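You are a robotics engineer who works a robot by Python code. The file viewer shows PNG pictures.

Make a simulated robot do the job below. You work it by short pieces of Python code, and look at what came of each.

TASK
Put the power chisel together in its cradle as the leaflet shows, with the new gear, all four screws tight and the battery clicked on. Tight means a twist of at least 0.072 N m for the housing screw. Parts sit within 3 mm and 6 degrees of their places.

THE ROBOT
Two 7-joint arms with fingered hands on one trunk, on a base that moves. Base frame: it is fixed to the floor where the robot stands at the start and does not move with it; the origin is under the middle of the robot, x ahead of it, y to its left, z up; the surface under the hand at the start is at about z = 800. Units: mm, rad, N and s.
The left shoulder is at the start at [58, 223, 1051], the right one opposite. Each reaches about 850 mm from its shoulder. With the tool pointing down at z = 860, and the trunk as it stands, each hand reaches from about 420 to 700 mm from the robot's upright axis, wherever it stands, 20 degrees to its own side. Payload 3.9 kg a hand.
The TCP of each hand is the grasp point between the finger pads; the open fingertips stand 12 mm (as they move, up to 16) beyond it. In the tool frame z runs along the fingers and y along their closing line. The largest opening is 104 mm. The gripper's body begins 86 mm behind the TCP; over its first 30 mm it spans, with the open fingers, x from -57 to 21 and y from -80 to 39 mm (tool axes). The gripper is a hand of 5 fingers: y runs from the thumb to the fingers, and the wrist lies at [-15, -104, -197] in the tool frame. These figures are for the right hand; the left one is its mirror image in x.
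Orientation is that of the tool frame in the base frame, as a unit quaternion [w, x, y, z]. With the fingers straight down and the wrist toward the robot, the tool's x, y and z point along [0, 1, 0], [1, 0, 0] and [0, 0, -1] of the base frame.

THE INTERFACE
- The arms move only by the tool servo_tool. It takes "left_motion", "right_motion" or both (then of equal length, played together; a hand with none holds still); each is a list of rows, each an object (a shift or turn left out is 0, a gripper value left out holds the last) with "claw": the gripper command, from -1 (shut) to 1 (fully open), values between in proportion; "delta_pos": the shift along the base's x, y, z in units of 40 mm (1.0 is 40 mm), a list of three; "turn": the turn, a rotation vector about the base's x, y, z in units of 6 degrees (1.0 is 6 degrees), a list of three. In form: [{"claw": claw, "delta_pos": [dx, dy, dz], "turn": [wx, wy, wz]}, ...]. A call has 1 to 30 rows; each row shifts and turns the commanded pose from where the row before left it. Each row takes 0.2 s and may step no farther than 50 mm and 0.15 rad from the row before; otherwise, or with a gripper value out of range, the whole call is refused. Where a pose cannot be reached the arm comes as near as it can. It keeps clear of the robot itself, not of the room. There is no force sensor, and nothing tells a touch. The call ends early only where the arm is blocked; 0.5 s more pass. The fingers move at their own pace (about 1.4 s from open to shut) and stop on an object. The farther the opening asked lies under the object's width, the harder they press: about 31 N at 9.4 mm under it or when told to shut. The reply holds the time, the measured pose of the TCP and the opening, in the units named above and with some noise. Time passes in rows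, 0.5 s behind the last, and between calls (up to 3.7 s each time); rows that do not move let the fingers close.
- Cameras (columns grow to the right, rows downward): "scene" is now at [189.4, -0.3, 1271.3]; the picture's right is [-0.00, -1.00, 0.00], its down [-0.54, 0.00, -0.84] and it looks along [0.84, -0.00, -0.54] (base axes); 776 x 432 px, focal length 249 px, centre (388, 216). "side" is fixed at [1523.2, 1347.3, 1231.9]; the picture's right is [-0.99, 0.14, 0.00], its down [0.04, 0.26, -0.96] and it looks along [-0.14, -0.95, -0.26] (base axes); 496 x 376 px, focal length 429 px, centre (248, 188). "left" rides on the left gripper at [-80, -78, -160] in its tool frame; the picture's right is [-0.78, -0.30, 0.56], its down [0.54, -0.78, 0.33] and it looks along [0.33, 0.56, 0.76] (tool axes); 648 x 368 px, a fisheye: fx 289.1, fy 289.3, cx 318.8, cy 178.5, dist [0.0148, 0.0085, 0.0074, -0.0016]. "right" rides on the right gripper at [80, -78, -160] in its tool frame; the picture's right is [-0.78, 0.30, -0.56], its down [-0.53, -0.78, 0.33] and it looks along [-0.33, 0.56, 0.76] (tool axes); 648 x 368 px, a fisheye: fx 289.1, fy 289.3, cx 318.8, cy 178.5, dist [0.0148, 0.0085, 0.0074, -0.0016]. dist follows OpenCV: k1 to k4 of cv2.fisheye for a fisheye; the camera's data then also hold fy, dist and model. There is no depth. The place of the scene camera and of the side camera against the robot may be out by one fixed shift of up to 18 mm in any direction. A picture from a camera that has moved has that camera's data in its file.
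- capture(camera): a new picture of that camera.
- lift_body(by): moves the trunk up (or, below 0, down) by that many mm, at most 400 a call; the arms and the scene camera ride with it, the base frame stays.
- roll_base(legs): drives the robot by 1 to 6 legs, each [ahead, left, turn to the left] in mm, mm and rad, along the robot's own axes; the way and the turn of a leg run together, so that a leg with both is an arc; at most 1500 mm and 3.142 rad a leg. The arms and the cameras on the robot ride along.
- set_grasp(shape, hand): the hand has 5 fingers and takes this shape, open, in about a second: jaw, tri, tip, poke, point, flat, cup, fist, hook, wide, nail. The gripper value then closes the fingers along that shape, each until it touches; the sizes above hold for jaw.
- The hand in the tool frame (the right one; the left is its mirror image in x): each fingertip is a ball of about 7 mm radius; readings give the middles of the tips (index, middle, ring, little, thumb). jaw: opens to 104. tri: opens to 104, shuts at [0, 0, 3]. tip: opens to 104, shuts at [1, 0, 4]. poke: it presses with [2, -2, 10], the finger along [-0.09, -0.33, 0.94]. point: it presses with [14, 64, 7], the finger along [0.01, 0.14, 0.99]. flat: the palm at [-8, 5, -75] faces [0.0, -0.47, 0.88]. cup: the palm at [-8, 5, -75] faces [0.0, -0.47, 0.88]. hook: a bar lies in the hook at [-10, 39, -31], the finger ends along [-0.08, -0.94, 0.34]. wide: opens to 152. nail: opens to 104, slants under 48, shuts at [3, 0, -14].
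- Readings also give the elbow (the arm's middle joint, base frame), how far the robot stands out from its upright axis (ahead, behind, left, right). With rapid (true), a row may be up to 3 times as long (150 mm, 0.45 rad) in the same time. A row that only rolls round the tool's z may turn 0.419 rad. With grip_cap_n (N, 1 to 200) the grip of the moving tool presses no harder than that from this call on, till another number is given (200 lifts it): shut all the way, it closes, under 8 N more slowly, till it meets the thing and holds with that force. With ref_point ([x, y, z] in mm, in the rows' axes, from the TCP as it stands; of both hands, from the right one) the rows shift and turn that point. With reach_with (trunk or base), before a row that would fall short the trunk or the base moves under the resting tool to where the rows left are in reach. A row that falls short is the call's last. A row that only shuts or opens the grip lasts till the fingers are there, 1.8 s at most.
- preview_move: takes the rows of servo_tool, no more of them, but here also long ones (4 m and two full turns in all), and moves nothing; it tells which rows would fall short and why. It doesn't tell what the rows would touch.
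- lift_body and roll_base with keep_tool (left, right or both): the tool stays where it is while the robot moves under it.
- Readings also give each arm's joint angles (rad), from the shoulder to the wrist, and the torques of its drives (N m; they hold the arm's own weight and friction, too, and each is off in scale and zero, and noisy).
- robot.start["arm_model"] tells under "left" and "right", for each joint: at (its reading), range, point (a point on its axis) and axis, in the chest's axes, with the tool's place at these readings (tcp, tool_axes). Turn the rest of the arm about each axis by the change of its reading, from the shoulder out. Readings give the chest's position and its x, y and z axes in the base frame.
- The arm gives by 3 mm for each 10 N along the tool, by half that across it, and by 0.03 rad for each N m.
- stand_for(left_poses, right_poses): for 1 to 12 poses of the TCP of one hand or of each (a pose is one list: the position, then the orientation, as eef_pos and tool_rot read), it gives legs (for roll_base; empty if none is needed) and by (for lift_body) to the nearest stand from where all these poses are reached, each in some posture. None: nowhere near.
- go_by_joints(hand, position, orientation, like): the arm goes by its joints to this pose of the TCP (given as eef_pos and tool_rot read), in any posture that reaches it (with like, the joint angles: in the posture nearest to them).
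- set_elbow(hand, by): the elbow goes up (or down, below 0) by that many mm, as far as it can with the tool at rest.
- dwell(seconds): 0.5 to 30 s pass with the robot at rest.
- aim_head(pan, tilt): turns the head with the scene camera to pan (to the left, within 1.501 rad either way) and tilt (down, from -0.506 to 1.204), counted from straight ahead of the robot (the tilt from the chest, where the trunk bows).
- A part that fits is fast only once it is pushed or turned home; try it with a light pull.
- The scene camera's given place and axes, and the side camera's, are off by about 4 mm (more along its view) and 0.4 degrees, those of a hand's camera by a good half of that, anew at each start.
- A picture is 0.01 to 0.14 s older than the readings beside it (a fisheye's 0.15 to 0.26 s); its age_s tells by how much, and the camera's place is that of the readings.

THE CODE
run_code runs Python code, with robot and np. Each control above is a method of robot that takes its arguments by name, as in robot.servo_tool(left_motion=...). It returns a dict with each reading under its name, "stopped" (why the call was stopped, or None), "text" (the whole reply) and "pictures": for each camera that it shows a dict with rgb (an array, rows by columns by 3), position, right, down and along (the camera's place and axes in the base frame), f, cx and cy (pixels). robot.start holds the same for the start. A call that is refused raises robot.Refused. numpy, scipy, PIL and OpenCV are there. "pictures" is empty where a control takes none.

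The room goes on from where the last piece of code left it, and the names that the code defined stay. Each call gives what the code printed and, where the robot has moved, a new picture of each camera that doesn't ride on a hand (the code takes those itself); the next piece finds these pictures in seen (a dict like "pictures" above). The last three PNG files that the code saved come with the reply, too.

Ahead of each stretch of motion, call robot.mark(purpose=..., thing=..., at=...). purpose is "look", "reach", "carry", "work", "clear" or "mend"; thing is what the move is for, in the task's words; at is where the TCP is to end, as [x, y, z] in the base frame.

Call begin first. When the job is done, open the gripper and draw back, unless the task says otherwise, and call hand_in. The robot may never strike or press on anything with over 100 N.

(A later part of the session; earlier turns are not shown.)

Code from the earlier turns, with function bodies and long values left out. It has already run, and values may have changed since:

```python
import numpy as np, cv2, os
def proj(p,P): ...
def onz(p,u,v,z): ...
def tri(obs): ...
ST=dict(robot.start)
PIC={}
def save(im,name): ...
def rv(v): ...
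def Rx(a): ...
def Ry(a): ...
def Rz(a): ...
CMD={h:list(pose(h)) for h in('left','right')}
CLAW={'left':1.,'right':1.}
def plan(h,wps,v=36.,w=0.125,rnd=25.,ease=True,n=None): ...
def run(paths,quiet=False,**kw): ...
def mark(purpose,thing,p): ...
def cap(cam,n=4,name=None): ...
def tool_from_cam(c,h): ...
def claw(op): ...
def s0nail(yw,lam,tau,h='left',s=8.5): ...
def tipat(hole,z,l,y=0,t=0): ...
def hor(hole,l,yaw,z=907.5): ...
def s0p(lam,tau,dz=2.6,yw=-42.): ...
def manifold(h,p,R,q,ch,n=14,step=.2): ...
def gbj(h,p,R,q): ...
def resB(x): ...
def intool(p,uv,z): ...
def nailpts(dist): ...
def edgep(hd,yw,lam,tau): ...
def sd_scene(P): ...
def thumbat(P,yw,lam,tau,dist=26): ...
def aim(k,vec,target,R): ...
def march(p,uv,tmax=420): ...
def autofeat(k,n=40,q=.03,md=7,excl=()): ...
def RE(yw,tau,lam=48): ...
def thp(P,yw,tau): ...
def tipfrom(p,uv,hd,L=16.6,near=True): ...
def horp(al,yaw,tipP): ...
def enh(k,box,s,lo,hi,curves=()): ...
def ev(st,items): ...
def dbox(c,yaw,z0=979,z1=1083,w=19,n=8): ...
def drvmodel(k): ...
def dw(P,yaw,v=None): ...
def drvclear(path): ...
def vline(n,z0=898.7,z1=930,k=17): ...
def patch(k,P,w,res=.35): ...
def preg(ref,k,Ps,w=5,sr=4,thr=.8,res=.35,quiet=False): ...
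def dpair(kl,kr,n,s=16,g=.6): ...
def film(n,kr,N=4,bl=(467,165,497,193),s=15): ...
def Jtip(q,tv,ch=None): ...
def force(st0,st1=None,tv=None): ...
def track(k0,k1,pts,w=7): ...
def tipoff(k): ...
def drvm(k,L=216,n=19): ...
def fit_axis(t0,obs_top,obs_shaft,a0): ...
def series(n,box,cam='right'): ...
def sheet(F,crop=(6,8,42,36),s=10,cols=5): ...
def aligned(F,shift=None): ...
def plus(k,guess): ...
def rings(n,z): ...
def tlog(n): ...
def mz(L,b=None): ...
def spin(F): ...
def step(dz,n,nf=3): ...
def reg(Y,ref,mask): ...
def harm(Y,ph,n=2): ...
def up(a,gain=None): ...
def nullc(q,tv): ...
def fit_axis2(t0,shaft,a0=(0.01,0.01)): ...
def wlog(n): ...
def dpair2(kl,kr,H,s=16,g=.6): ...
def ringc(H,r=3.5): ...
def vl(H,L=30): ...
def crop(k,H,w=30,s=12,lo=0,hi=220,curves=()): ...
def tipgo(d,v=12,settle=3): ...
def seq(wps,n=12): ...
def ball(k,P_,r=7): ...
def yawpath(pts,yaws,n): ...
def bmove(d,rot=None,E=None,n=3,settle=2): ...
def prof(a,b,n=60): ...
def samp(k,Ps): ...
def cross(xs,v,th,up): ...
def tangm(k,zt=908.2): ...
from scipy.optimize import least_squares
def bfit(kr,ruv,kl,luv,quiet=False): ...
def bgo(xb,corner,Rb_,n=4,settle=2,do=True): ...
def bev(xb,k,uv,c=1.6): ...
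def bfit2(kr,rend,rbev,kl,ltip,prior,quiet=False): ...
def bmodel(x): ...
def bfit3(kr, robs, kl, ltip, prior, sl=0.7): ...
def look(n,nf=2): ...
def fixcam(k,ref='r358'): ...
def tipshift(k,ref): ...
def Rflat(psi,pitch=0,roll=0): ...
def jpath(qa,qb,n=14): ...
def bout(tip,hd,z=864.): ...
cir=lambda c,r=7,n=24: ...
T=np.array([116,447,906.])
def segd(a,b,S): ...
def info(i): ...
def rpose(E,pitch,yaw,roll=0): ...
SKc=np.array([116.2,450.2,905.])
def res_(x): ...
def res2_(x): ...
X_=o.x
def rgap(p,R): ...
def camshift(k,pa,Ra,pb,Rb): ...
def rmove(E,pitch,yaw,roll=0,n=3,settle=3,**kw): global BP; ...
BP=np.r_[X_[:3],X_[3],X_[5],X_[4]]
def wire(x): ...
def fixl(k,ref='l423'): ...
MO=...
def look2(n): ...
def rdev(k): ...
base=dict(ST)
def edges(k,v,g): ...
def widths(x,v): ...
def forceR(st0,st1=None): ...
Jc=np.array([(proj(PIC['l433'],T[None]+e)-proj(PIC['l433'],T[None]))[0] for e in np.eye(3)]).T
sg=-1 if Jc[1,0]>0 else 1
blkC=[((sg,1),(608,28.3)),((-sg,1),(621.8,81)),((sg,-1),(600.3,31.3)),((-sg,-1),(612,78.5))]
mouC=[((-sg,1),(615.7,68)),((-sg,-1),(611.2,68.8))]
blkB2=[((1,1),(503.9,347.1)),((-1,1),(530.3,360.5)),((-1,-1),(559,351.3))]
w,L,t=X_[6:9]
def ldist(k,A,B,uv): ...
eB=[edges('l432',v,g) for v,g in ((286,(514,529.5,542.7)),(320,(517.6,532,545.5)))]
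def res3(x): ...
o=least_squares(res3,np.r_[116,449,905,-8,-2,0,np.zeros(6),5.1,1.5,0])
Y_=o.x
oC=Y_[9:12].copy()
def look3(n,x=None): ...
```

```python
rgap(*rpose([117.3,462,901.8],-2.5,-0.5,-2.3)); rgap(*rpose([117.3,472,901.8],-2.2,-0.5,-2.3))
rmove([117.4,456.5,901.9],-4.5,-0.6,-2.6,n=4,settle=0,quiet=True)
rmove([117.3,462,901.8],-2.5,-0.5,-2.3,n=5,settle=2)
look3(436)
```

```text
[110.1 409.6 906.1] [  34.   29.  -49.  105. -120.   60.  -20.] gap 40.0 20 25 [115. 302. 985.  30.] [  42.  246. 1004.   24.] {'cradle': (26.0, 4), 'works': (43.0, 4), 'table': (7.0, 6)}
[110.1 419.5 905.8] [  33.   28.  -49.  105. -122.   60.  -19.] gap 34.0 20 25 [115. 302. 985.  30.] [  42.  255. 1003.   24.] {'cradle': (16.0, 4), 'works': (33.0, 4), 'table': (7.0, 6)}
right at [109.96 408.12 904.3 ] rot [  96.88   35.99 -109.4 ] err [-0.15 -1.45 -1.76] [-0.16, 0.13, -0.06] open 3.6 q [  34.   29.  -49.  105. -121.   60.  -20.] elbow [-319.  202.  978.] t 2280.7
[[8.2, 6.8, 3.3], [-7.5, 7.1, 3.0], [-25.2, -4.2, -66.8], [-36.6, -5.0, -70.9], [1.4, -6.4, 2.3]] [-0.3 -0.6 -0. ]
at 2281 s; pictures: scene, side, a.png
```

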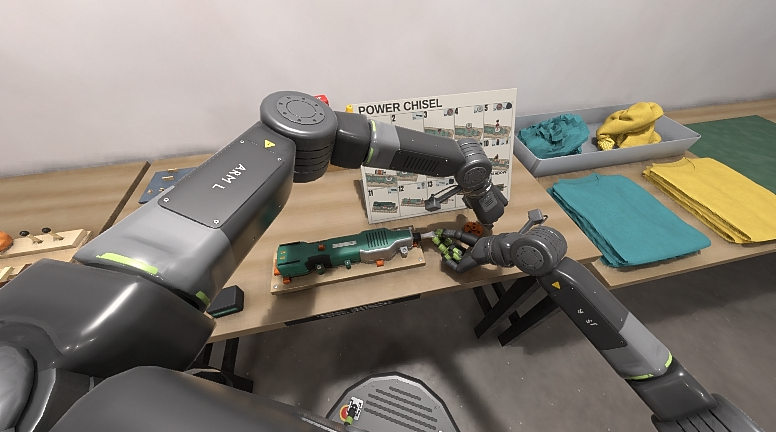

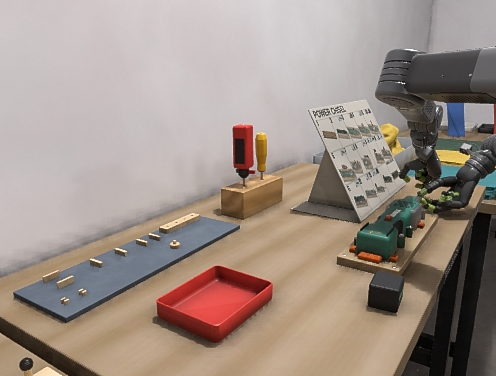

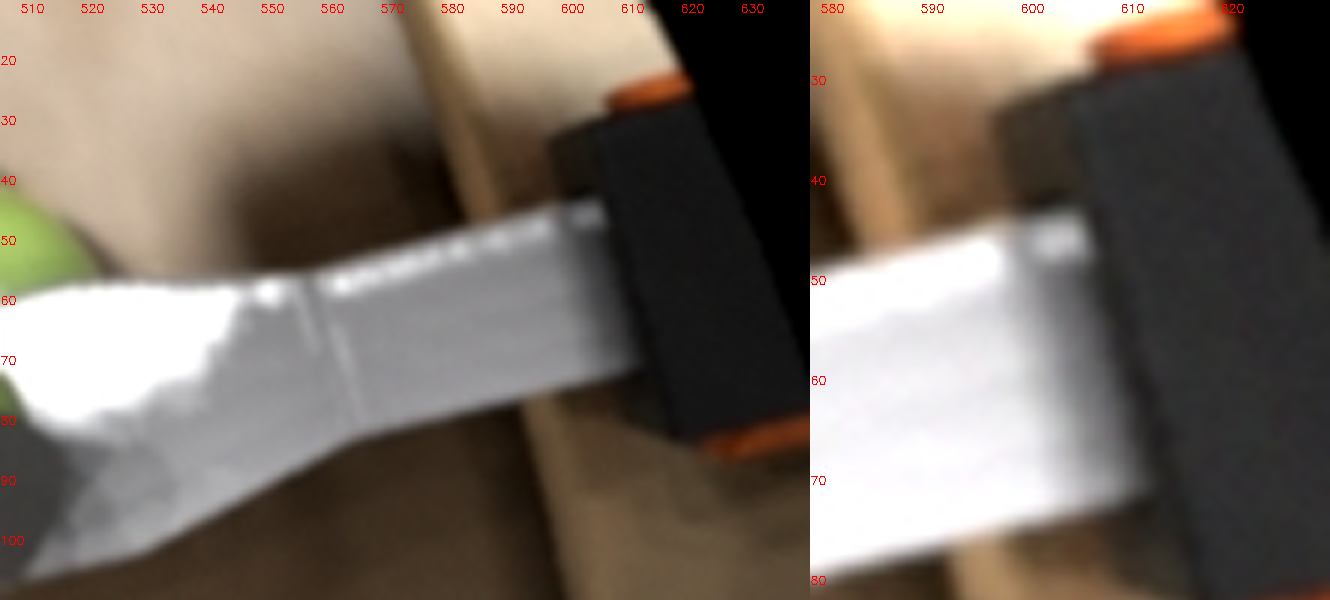

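```python
for Y in (466,469.5,473,476.5,480):
    rmove([117.3,Y,901.8],-2.2,-0.5,-2.3,n=3,settle=1); F=forceR(base); print(Y,F)
    if F[1]<-2.8: break
look3(437)
```

```text
right at [110.06 412.93 905.  ] rot [  97.27   36.61 -109.22] err [-0.04 -0.62 -0.79] [0.1, 0.02, 0.03] open 3.6 q [  33.   29.  -49.  105. -121.   59.  -20.] elbow [-321.  202.  974.] t 2281.7
466 [-1.6 -1.3  1.3]
right at [110.02 415.06 905.3 ] rot [  97.47   36.21 -109.48] err [-0.08 -1.99 -0.49] [0.0, 0.01, -0.36] open 3.6 q [  34.   29.  -49.  105. -122.   60.  -19.] elbow [-320.  203.  977.] t 2282.6
469.5 [-0.3 -4.7 -0. ]
[[8.2, 6.8, 3.3], [-7.5, 7.1, 3.0], [-25.2, -4.2, -66.8], [-36.6, -5.0, -70.9], [1.4, -6.4, 2.3]] [-0.3 -4.7 -0. ]
at 2283 s; pictures: scene, side, a.png
```

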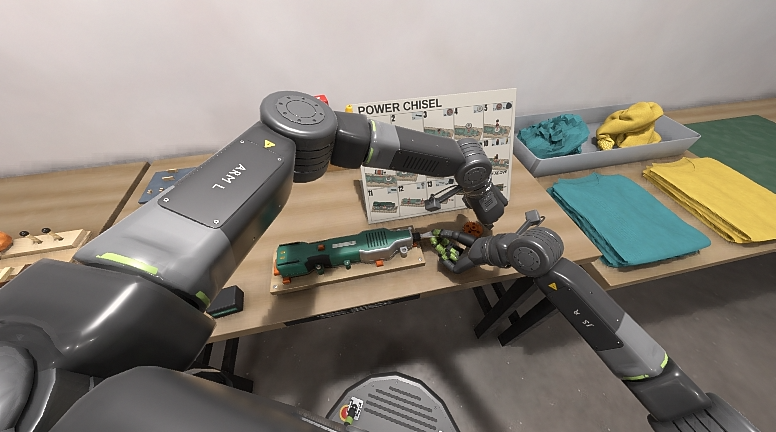

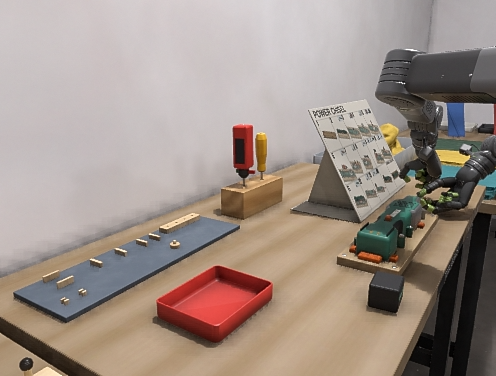

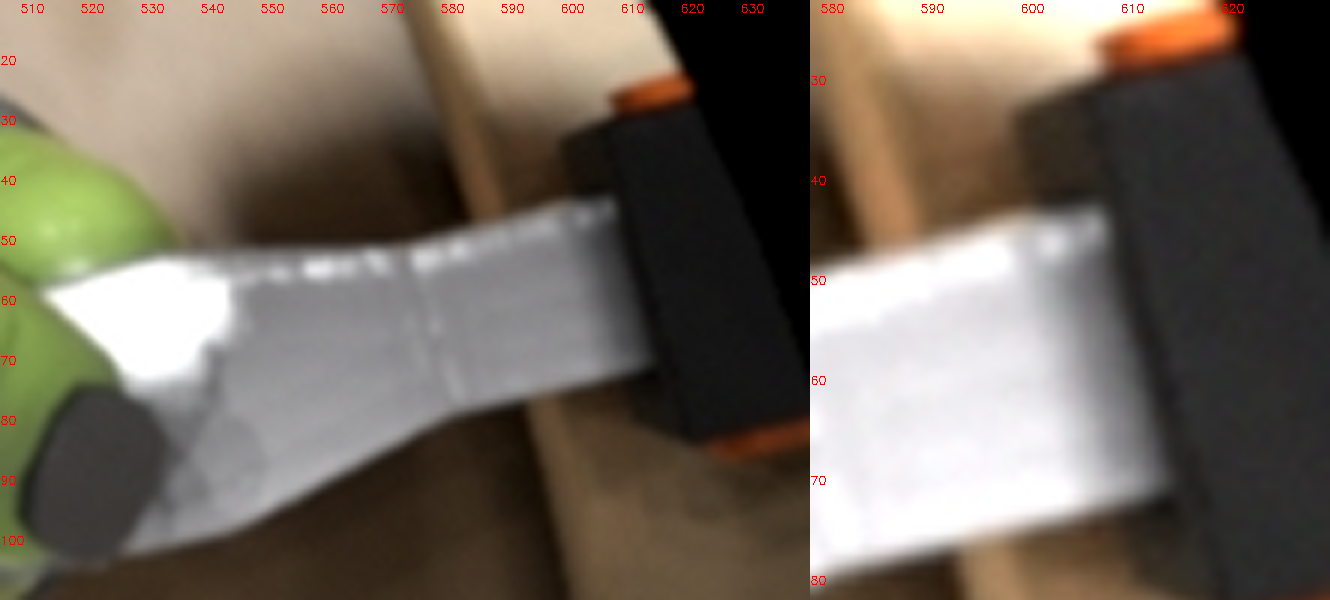

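```python
rmove([117.3,472.5,901.8],-2.2,-0.5,-2.3,n=4,settle=2,grip_cap_n=28); print(forceR(base))
look3(438)
```

```text
right at [108.8 418.8 906.2] rot [  97.16   36.57 -109.3 ] err [-1.3  -1.25  0.41] [0.03, 0.1, 0.04] open 0.4 q [  33.   28.  -49.  105. -122.   60.  -19.] elbow [-320.  204.  975.] t 2284.3
[-2.9 -3.6  1.7]
[[13.8, 5.9, 4.5], [-9.3, 6.1, 2.7], [-25.2, -4.2, -66.8], [-36.6, -5.0, -70.9], [4.8, -6.2, 1.6]] [-2.9 -3.6  1.7]
at 2284 s; pictures: scene, side, a.png
```

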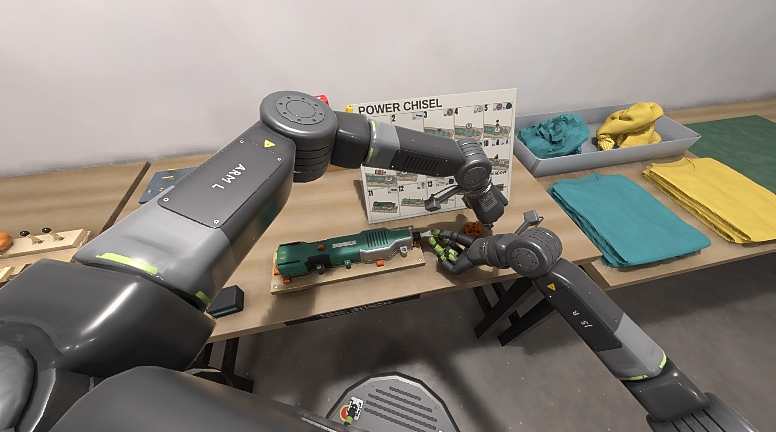

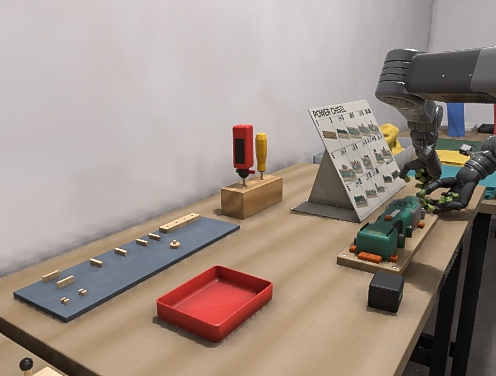

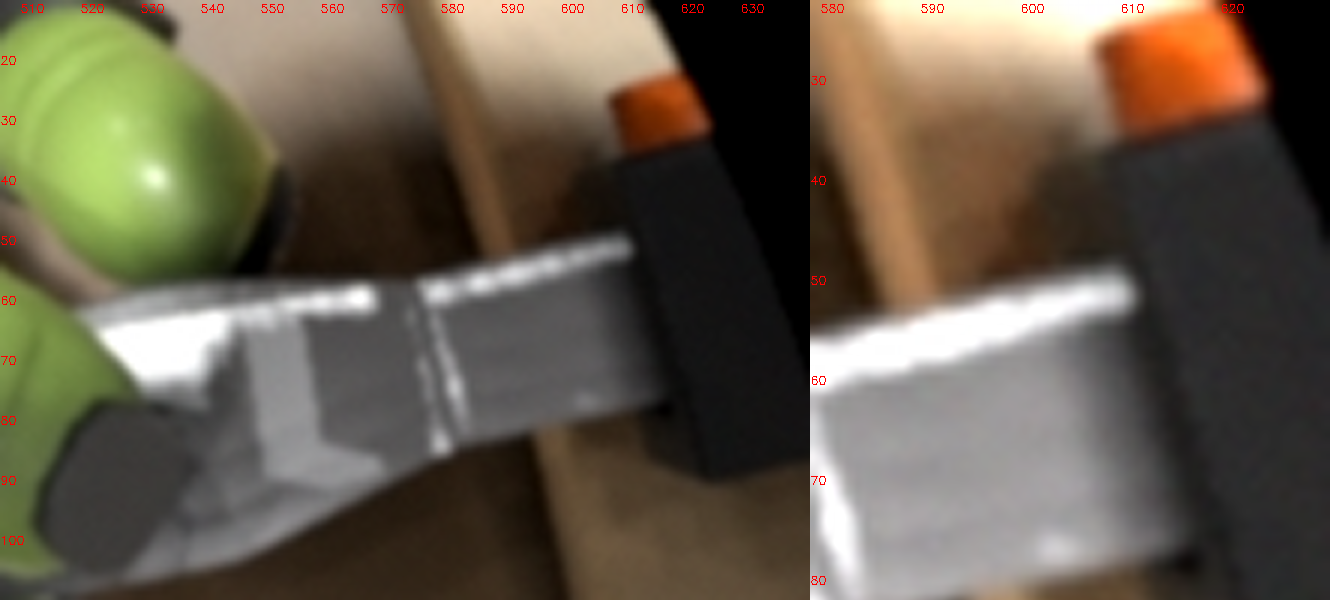

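```python
CLAW['right']=claw(14)
rmove([117.3,469.5,901.8],-2.2,-0.5,-2.3,n=3,settle=3,grip_cap_n=15); print(forceR(base))
look3(439)
save(enh('l439',(430,10,640,150),6,10,220),'b.png')
save(enh('r399',(270,185,370,300),8,0,255),'c.png')
```

```text
right at [109.22 418.78 907.3 ] rot [  97.31   36.62 -109.48] err [-0.88  1.73  1.51] [0.19, 0.17, -0.15] open 14.5 q [  34.   28.  -49.  105. -122.   60.  -19.] elbow [-316.  205.  972.] t 2286.8
[-1.5  0.7  5.5]
[[9.2, 13.6, 3.9], [-9.2, 13.6, 4.4], [-25.2, -7.4, -56.4], [-36.4, -8.2, -62.5], [1.2, -15.0, 3.4]] [-1.5  0.7  5.5]
at 2287 s; pictures: scene, side, a.png, b.png, c.png
```

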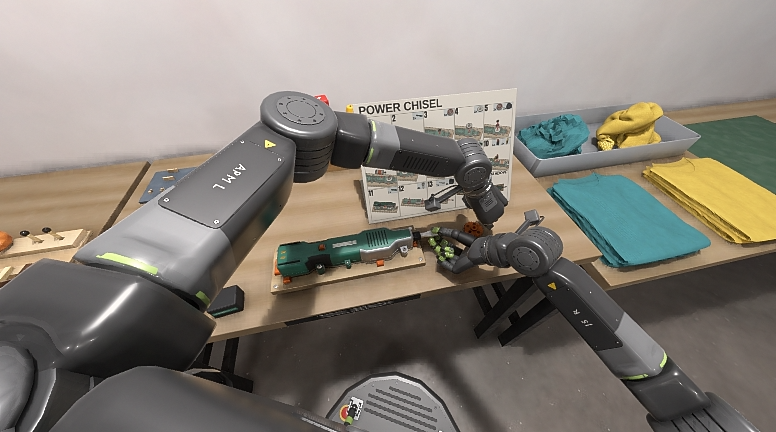

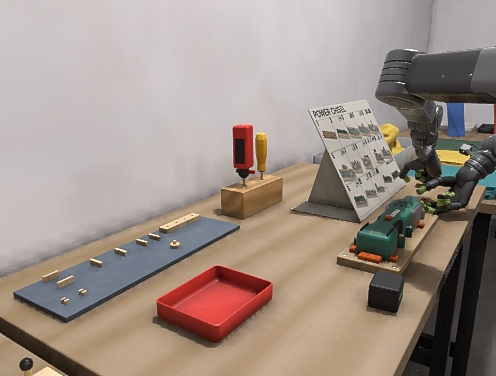

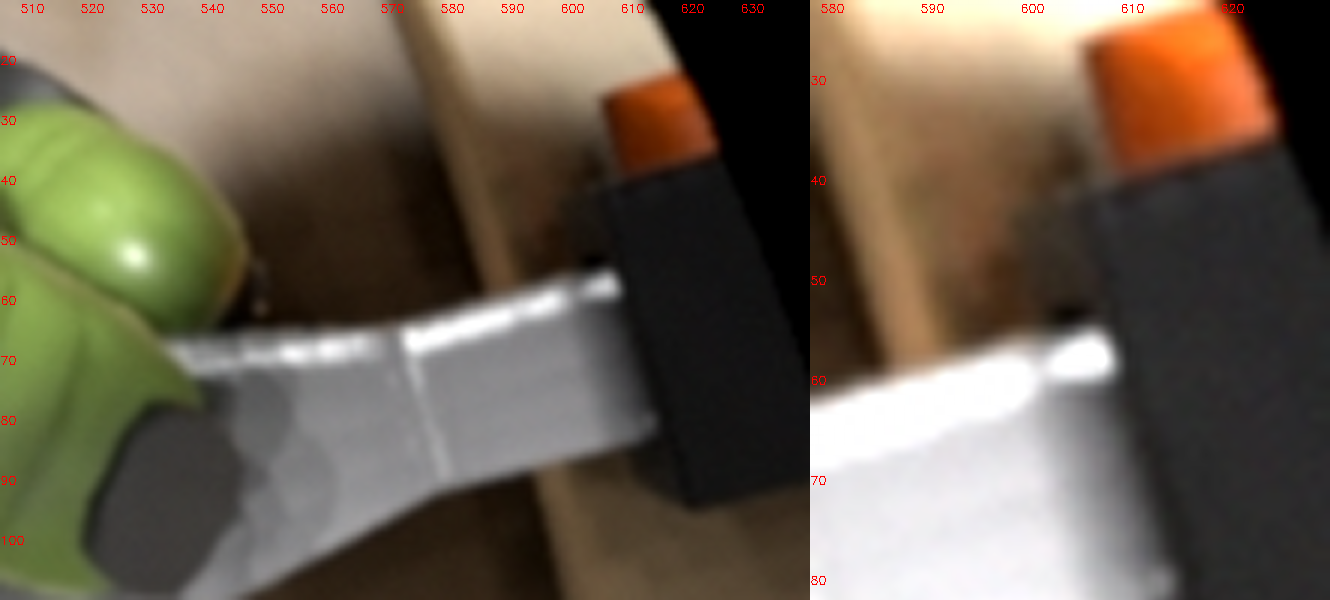

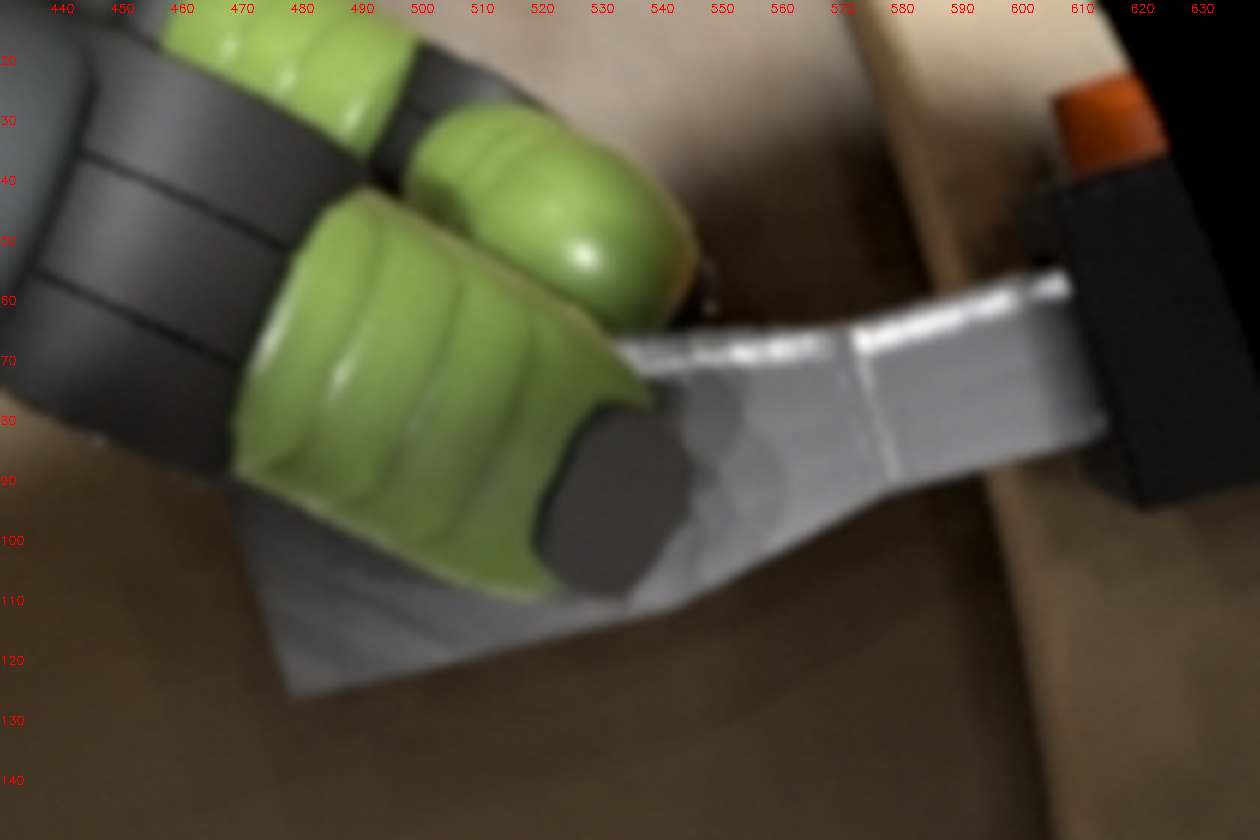

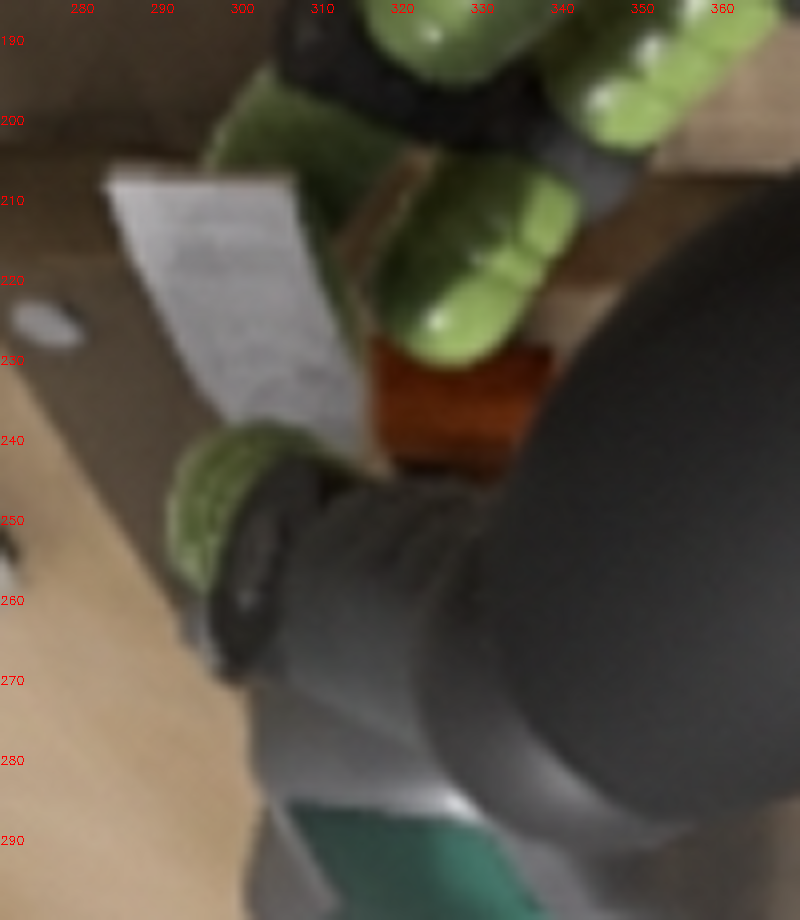

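```python
cap('scene',3,'s58'); cap('side',2,'d59'); cap('right',2,'r400')
ks=[k for k in PIC if k[0]=='s' and k[1:].isdigit()]; print(ks[-6:])
save(np.vstack([enh('s56',(262,215,442,300),8,0,255),enh('s58',(262,215,442,300),8,0,255)]),'a.png')
save(np.hstack([enh('r394',(255,195,435,368),4,0,200),enh('r400',(255,195,435,368),4,0,200)]),'b.png')
```

```text
['s53', 's54', 's55', 's56', 's57', 's58']
at 2287 s; pictures: a.png, b.png
```

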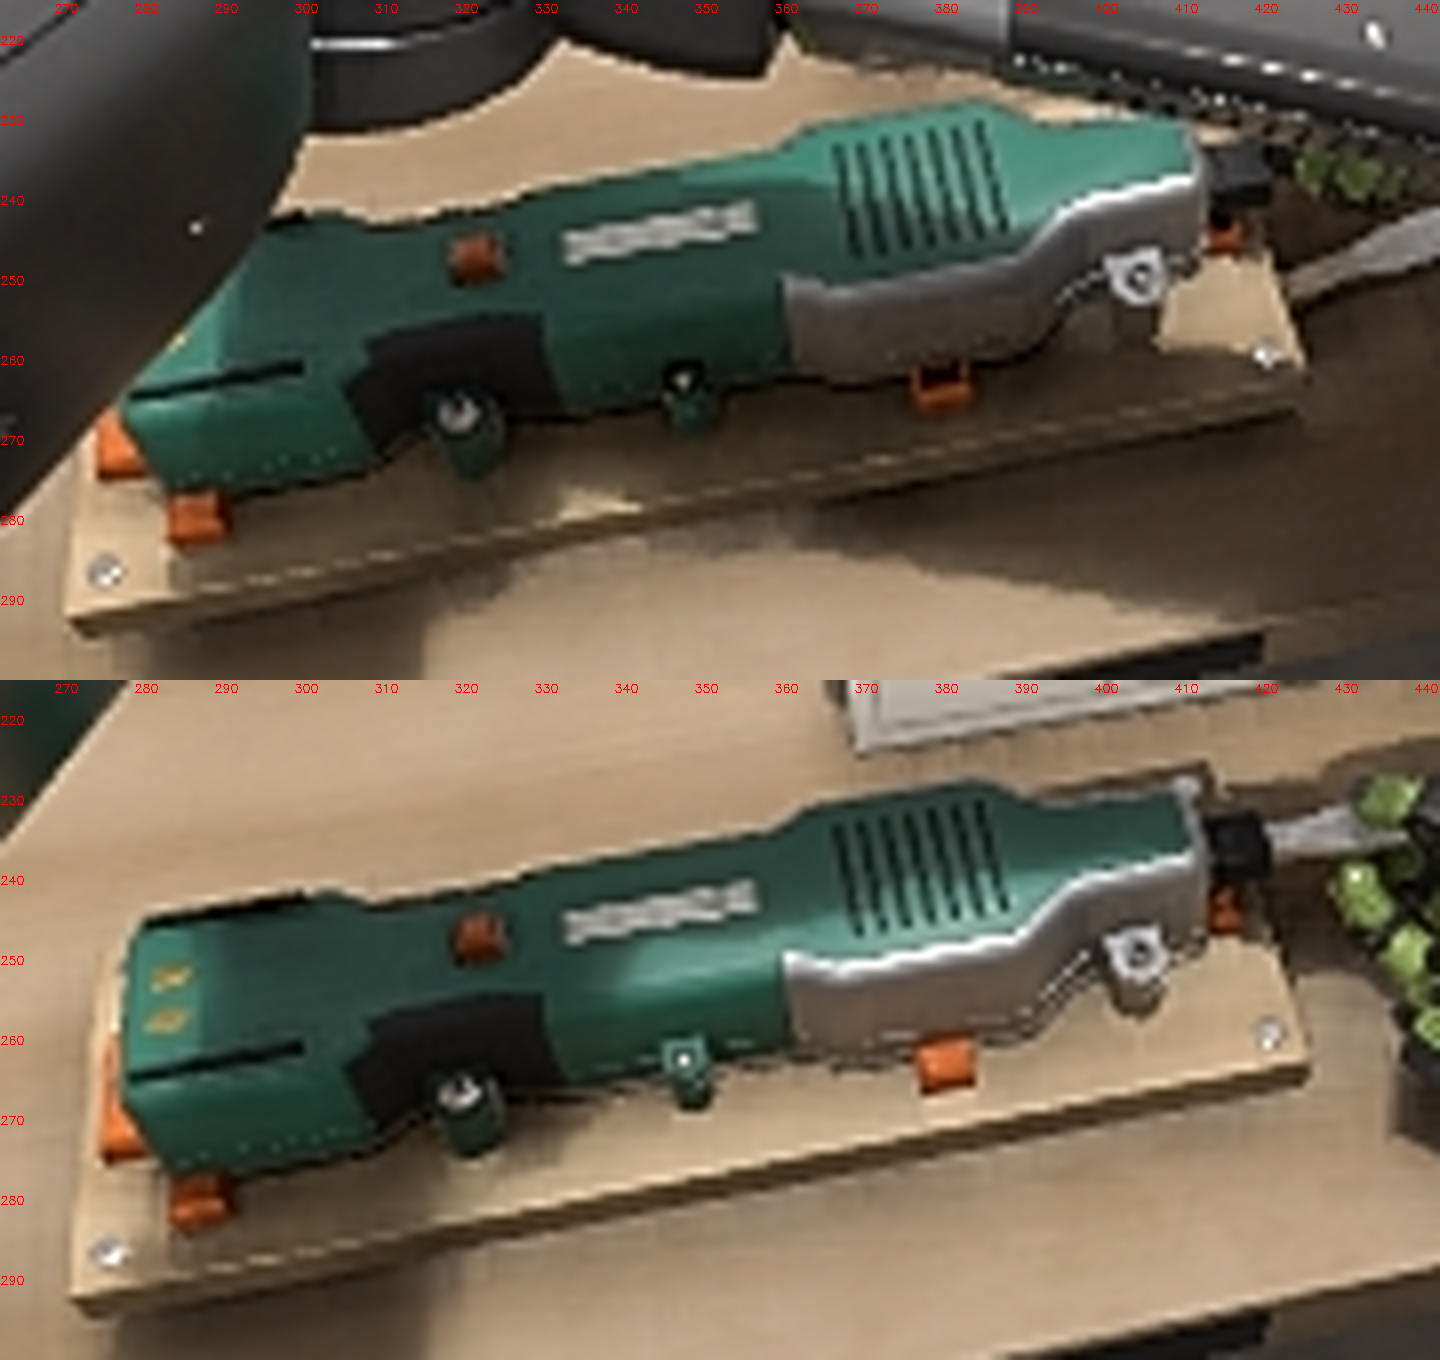

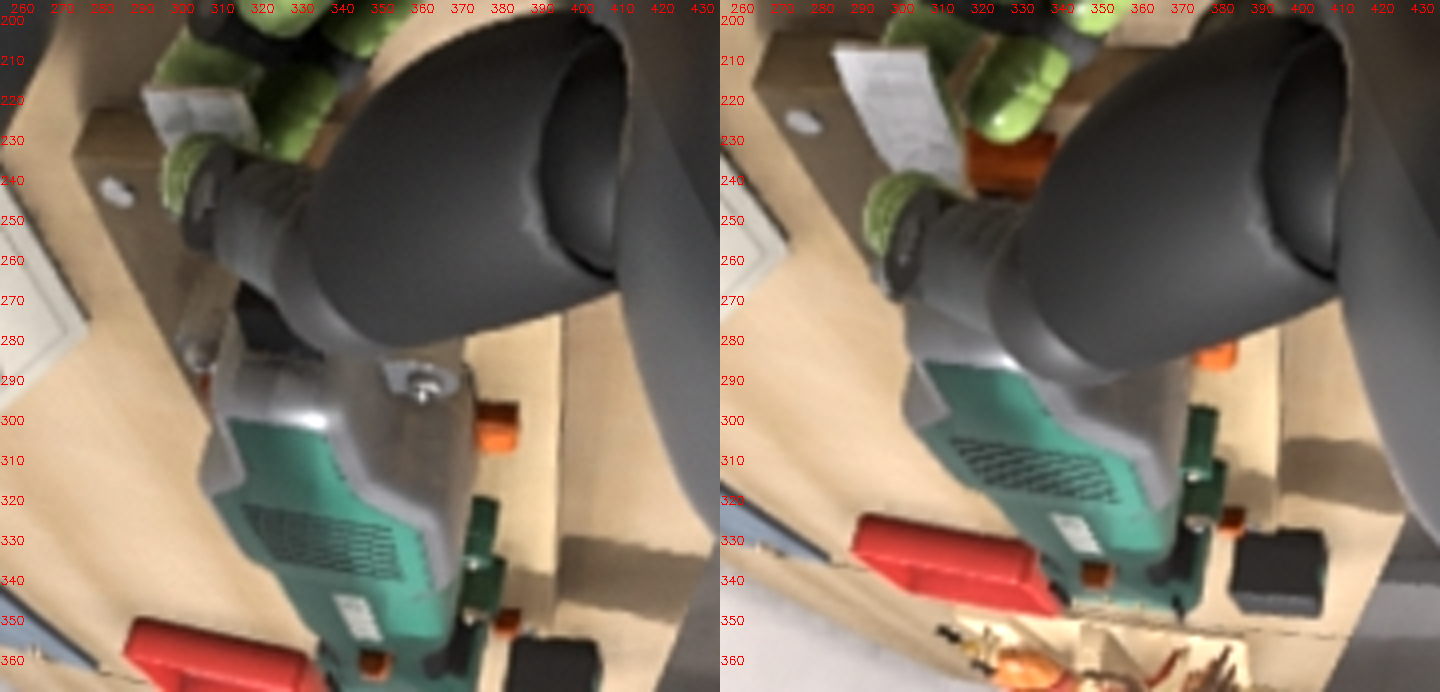

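```python
k=fixl('l439','l433')
print(tri([(PIC[k],478.3,125.8),(PIC['r400'],283.2,206.5)]),oC)
for z in (900,903,906): print(z,(onz(PIC[k],478.3,125.8,z+oC[2])-oC).round(1),onz(PIC['r400'],283.2,206.5,z).round(1),onz(PIC['r400'],306.5,207,z).round(1))
for kk,pts in (('l434',((603,29.8),(617.3,82))),('l437',((606,30.3),(620,83))),('l439',((605.5,41),(620,94.5)))): print(kk,[(onz(PIC[k],u,v,911.7+oC[2])-oC).round(1) for u,v in pts])
print('junction',[(onz(PIC[k],u,v,907.8+oC[2])-oC).round(1) for u,v in ((571.3,65),(578.5,92.5))])
pr_,Rr2=tool_from_cam(PIC['r400'],'right')[:2]; print(pr_,(pr_+np.array(ST['right_fingertips'])@Rr2.T).round(1))
```

```text
(array([127.18, 398.87, 904.15]), [array([ 0.2, -2.3]), array([-1.3, -0.1])]) [-0.1   2.22 -1.36]
900 [129.  394.8 900. ] [129.5 404.7 900. ] [112.5 403.8 900. ]
903 [128.5 395.6 903. ] [127.1 400.5 903. ] [110.6 399.7 903. ]
906 [128.  396.4 906. ] [124.8 396.3 906. ] [108.7 395.5 906. ]
l434 [array([108.2, 448.8, 911.7]), array([124.2, 448.7, 911.7])]
l437 [array([108.6, 449.6, 911.7]), array([124.7, 449.5, 911.7])]
l439 [array([111.5, 448.4, 911.7]), array([128. , 448.6, 911.7])]
junction [array([115.9, 435.7, 907.8]), array([125. , 435.6, 907.8])]
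[109.48 417.38 908.29] [[117.1 412.1 894.2]
 [105.6 426.4 894.4]
 [ 51.2 400.7 922.3]
 [ 39.4 405.4 924. ]
 [114.3 419.5 922.8]]
at 2287 s; pictures: none, as the robot has not moved
```

```python
def shift2(k0,k1,box):
    f=lambda k: (lambda g: g-cv2.GaussianBlur(g,(0,0),2.0))(np.log(PIC[k]['rgb'].astype(np.float32).mean(2)+8))
    x0,y0,x1,y1=box; M_=np.array([[1,0,x0],[0,1,y0]],np.float32)
    try: cc,M_=cv2.findTransformECC(f(k0)[y0:y1,x0:x1].copy(),f(k1),M_,cv2.MOTION_TRANSLATION,(3,100,1e-6),None,1)
    except Exception: return None
    return np.round([M_[0,2]-x0,M_[1,2]-y0,cc],2)
BX=dict(cr_front=(415,254,428,268),cr_rear=(269,281,281,295),stop=(374,259,386,268),vents=(364,230,390,249),boss=(398,245,409,255),logo=(330,238,358,251),btn=(316,242,327,253),rail=(277,257,302,267))
for k0 in ('s53','s55','s56'): print(k0,{n:shift2(k0,'s58',b).tolist() if shift2(k0,'s58',b) is not None else None for n,b in BX.items()})
print((proj(PIC['s58'],np.array([[117,520,920.]]))-proj(PIC['s58'],np.array([[116,520,920.]]))))
```

```text
s53 {'cr_front': [-0.29, 0.69, 0.85], 'cr_rear': None, 'stop': [0.31, 0.51, 0.86], 'vents': [-0.2, 0.51, 0.86], 'boss': [-0.23, 0.3, 0.83], 'logo': [-0.2, 0.57, 0.76], 'btn': None, 'rail': None}
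s55 {'cr_front': [-0.26, 0.67, 0.84], 'cr_rear': [1.9, -0.34, 0.39], 'stop': [0.31, 0.55, 0.85], 'vents': [-0.17, 0.53, 0.87], 'boss': [-0.19, 0.3, 0.81], 'logo': [-0.41, 0.62, 0.78], 'btn': None, 'rail': None}
s56 {'cr_front': None, 'cr_rear': [0.49, 0.1, 0.88], 'stop': None, 'vents': [0.03, -0.36, 0.87], 'boss': [-0.12, -0.3, 0.79], 'logo': [-0.13, -0.08, 0.97], 'btn': [0.37, -0.07, 0.88], 'rail': [0.14, 0.09, 0.91]}
[[-0.09 -0.34]]
at 2287 s; pictures: none, as the robot has not moved
```

```python
Rq=Rx(-3)@Ry(3)@Rflat(33); ctr=np.array([120.3,414.0,904.8]); pq=ctr-Rq@np.array([0,0,3.3]); print(pq); rgap(pq,Rq)
mark('mend','blade',pq)
pa=plan('right',[(pq,Rq,claw(12),3)])
run({'right':pa+[pa[-1]]*3}); print(forceR(base),ST['right_fingertips'])
cap('left',1,'l440'); cap('right',1,'r401')
pr_,Rr2=tool_from_cam(PIC['r401'],'right')[:2]; print(pr_,(pr_+np.array(ST['right_fingertips'])@Rr2.T).round(1))
save(np.hstack([enh('l440',(430,10,640,150),4,10,220),enh('r401',(270,185,350,255),8,0,255)]),'a.png')
```

```text
[117.54 412.21 905.04]
[117.5 412.2 905. ] [  30.   27.  -48.  107. -132.   56.  -11.] gap 47.0 20 25 [115. 302. 987.  30.] [ 25. 258. 998.  24.] {'cradle': (20.0, 4), 'works': (38.0, 4), 'table': (1.0, 6)}
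right at [116.65 413.09 906.5 ] rot [ 103.55   29.85 -111.83] err [-0.89  0.88  1.46] [-0.23, 0.45, 0.1] open 12.0 q [  30.   27.  -48.  107. -132.   57.  -11.] elbow [-324.  217.  962.] t 2288.9
[-4.2 -1.6  7. ] [[8.4, 13.4, 3.7], [-9.2, 11.6, 3.6], [-25.2, -7.4, -56.4], [-36.4, -8.2, -62.5], [0.2, -13.3, 3.5]]
[117.25 409.07 905.53] [[124.1 403.3 892. ]
 [114.5 418.1 893.5]
 [ 56.8 400.  917.1]
 [ 45.6 406.1 918.3]
 [121.1 411.5 918.5]]
at 2289 s; pictures: scene, side, a.png
```

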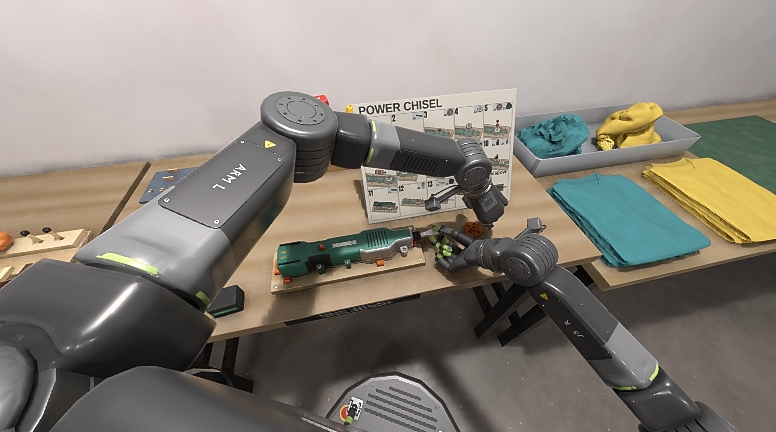

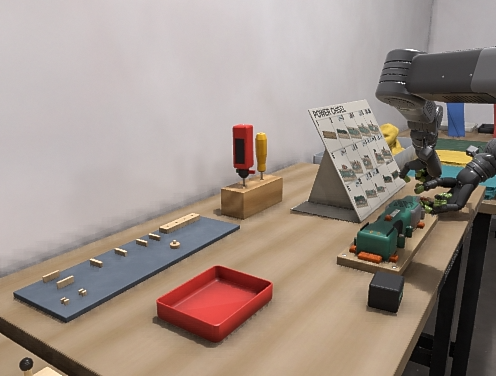

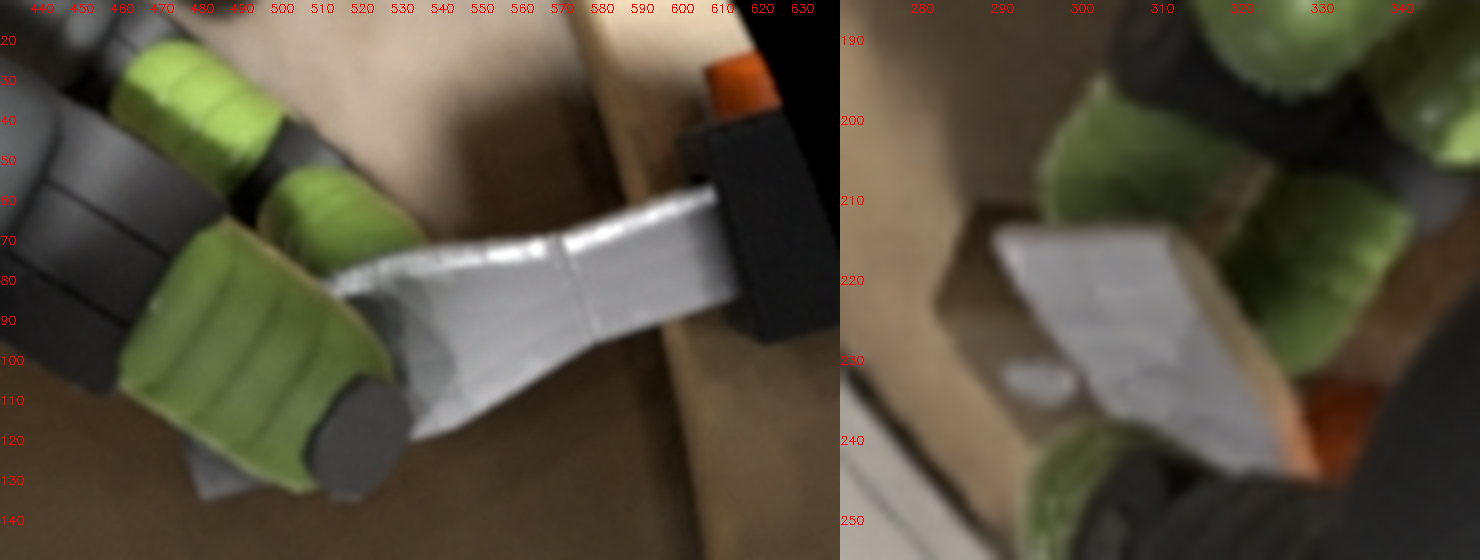

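```python
Rq=rv(np.radians(5.5)*np.array([-np.sin(np.radians(33)),np.cos(np.radians(33)),0]))@Rq; print(Rq[:,2].round(3))
ctr=np.array([122.0,414.0,904.6]); pq=ctr-Rq@np.array([0,0,3.3]); rgap(pq,Rq)
pa=plan('right',[(pq,Rq,claw(12),3)],n=3)
run({'right':pa+[pa[-1]]*1},quiet=True)
run({'right':[(pq,Rq,-1)]*3},grip_cap_n=12); print(forceR(base),ST['right_fingertips'])
cap('left',1,'l441')
pa=plan('right',[(pq+[-5.8,1,0],Rq,-1,1.5)])
run({'right':pa+[pa[-1]]*2}); print(forceR(base),ST['right_fingertips'])
cap('left',1,'l442'); cap('right',1,'r402')
save(np.vstack([np.hstack([enh('l441',(440,10,640,150),4,10,220),enh('l442',(440,10,640,150),4,10,220)])]),'a.png')
save(enh('r402',(270,185,350,255),8,0,255),'b.png')
```

```text
[ 0.83  0.54 -0.17]
[119.3 412.2 905.2] [  33.   26.  -49.  106. -132.   63.   -8.] gap 39.0 20 25 [114. 302. 986.  30.] [  34.  264. 1013.   24.] {'cradle': (21.0, 4), 'works': (39.0, 4), 'table': (6.0, 6)}
right at [117.72 411.76 905.9 ] rot [  98.25   28.33 -115.91] err [-1.55 -0.47  0.75] [0.21, 0.1, -0.09] open 0.1 q [  33.   26.  -49.  107. -133.   64.   -8.] elbow [-309.  214.  969.] t 2291.3
[-1.4 -1.2  1.5] [[7.8, 5.3, 4.9], [-9.5, 5.8, 2.5], [-24.7, -7.4, -59.7], [-36.1, -6.4, -66.8], [-0.7, -8.5, 2.6]]
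right at [113.34 412.13 904.5 ] rot [  98.06   28.38 -115.91] err [-0.12 -1.11 -0.65] [0.15, 0.19, 0.02] open 0.1 q [  32.   27.  -49.  108. -133.   64.   -8.] elbow [-314.  213.  969.] t 2293.1
[ 0.3 -1.3  1.2] [[8.9, 4.9, 4.6], [-9.1, 6.2, 2.9], [-25.2, -4.9, -65.6], [-36.9, -4.6, -71.3], [-0.7, -8.5, 2.6]]
at 2293 s; pictures: scene, side, a.png, b.png
```

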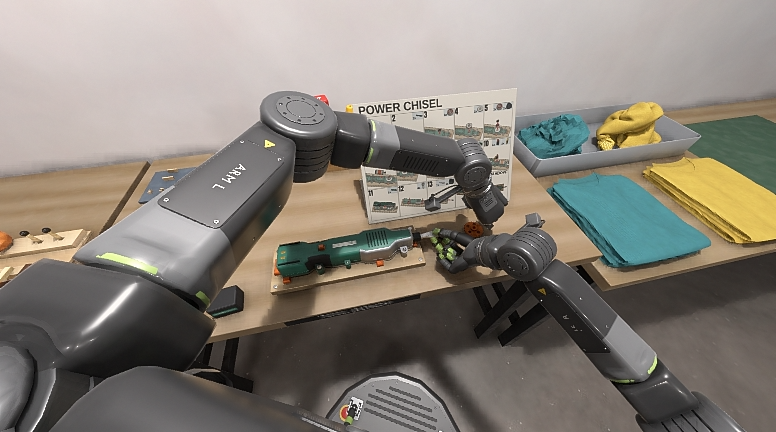

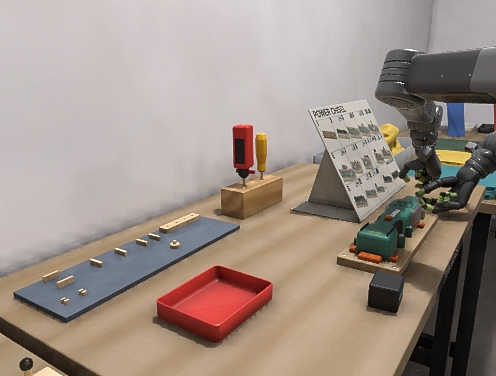

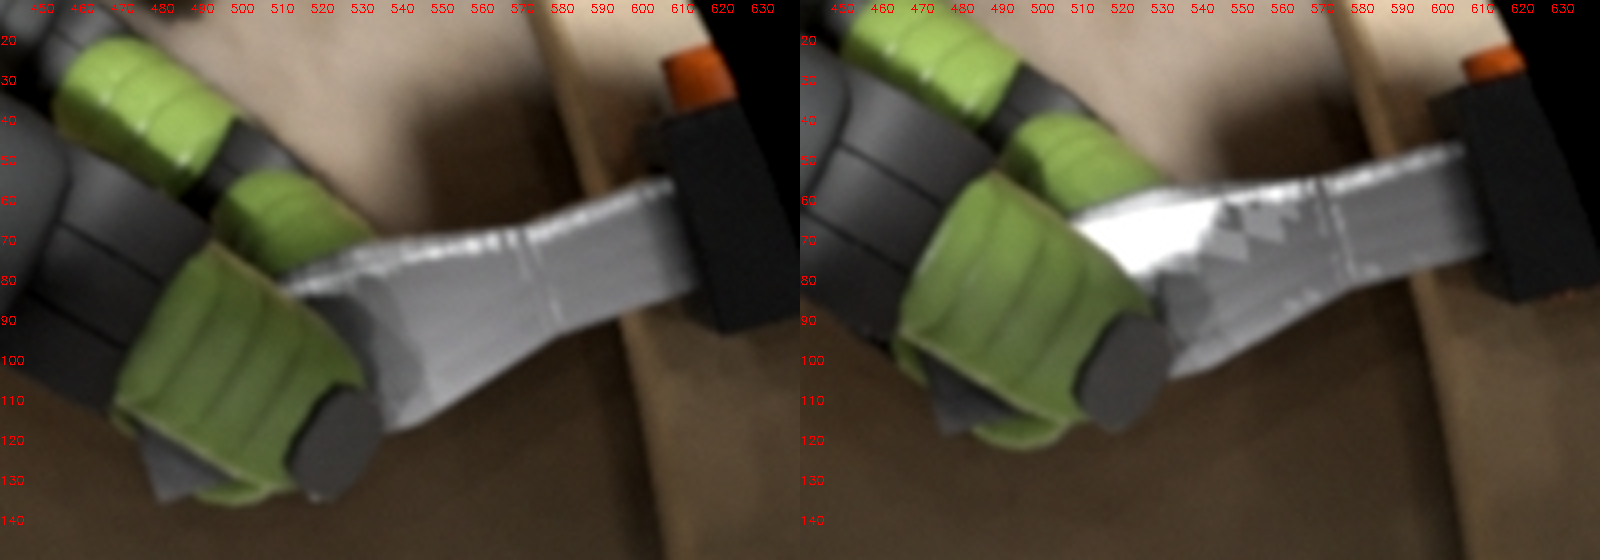

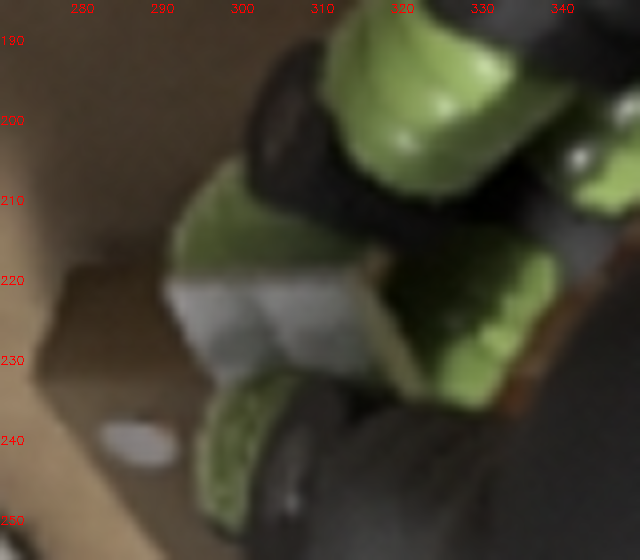

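```python
mark('work','blade',CMD['right'][0]+[0,5,0])
p0=CMD['right'][0].copy()+[-0.7,0,0]; b2=dict(ST)
run({'right':[(p0+[0,y,0],Rq,-1) for y in (1.3,2.6,4,5,5,5)]}); print(forceR(base),ST['right_fingertips'])
cap('left',1,'l443')
run({'right':[(p0+[0,y,0],Rq,-1) for y in (3,1,-0.5,-2,-3,-3,-3)]}); print(forceR(base),ST['right_fingertips'])
cap('left',1,'l444')
save(np.hstack([enh('l443',(490,10,640,130),5,10,220),enh('l444',(490,10,640,130),5,10,220)]),'a.png')
```

```text
right at [112.46 414.16 903.7 ] rot [  98.39   28.13 -116.05] err [-0.31 -4.08 -1.45] [0.19, 0.08, -0.32] open 0.1 q [  32.   26.  -50.  109. -134.   64.   -7.] elbow [-313.  216.  965.] t 2294.4
[-0.7 -6.3  1.1] [[10.2, 5.7, 5.6], [-9.3, 6.6, 2.6], [-25.2, -4.9, -65.6], [-36.9, -4.6, -71.3], [0.5, -7.8, 2.7]]
right at [112.67 410.04 904.3 ] rot [  98.28   28.46 -115.86] err [-0.1  -0.2  -0.85] [0.29, 0.09, -0.04] open 0.1 q [  32.   27.  -49.  108. -132.   63.   -8.] elbow [-318.  213.  970.] t 2295.9
[-0.2  0.3  1.5] [[9.0, 6.4, 4.8], [-9.3, 6.6, 2.6], [-25.2, -4.9, -65.6], [-36.9, -4.6, -71.3], [-1.1, -8.4, 2.9]]
at 2296 s; pictures: scene, side, a.png
```

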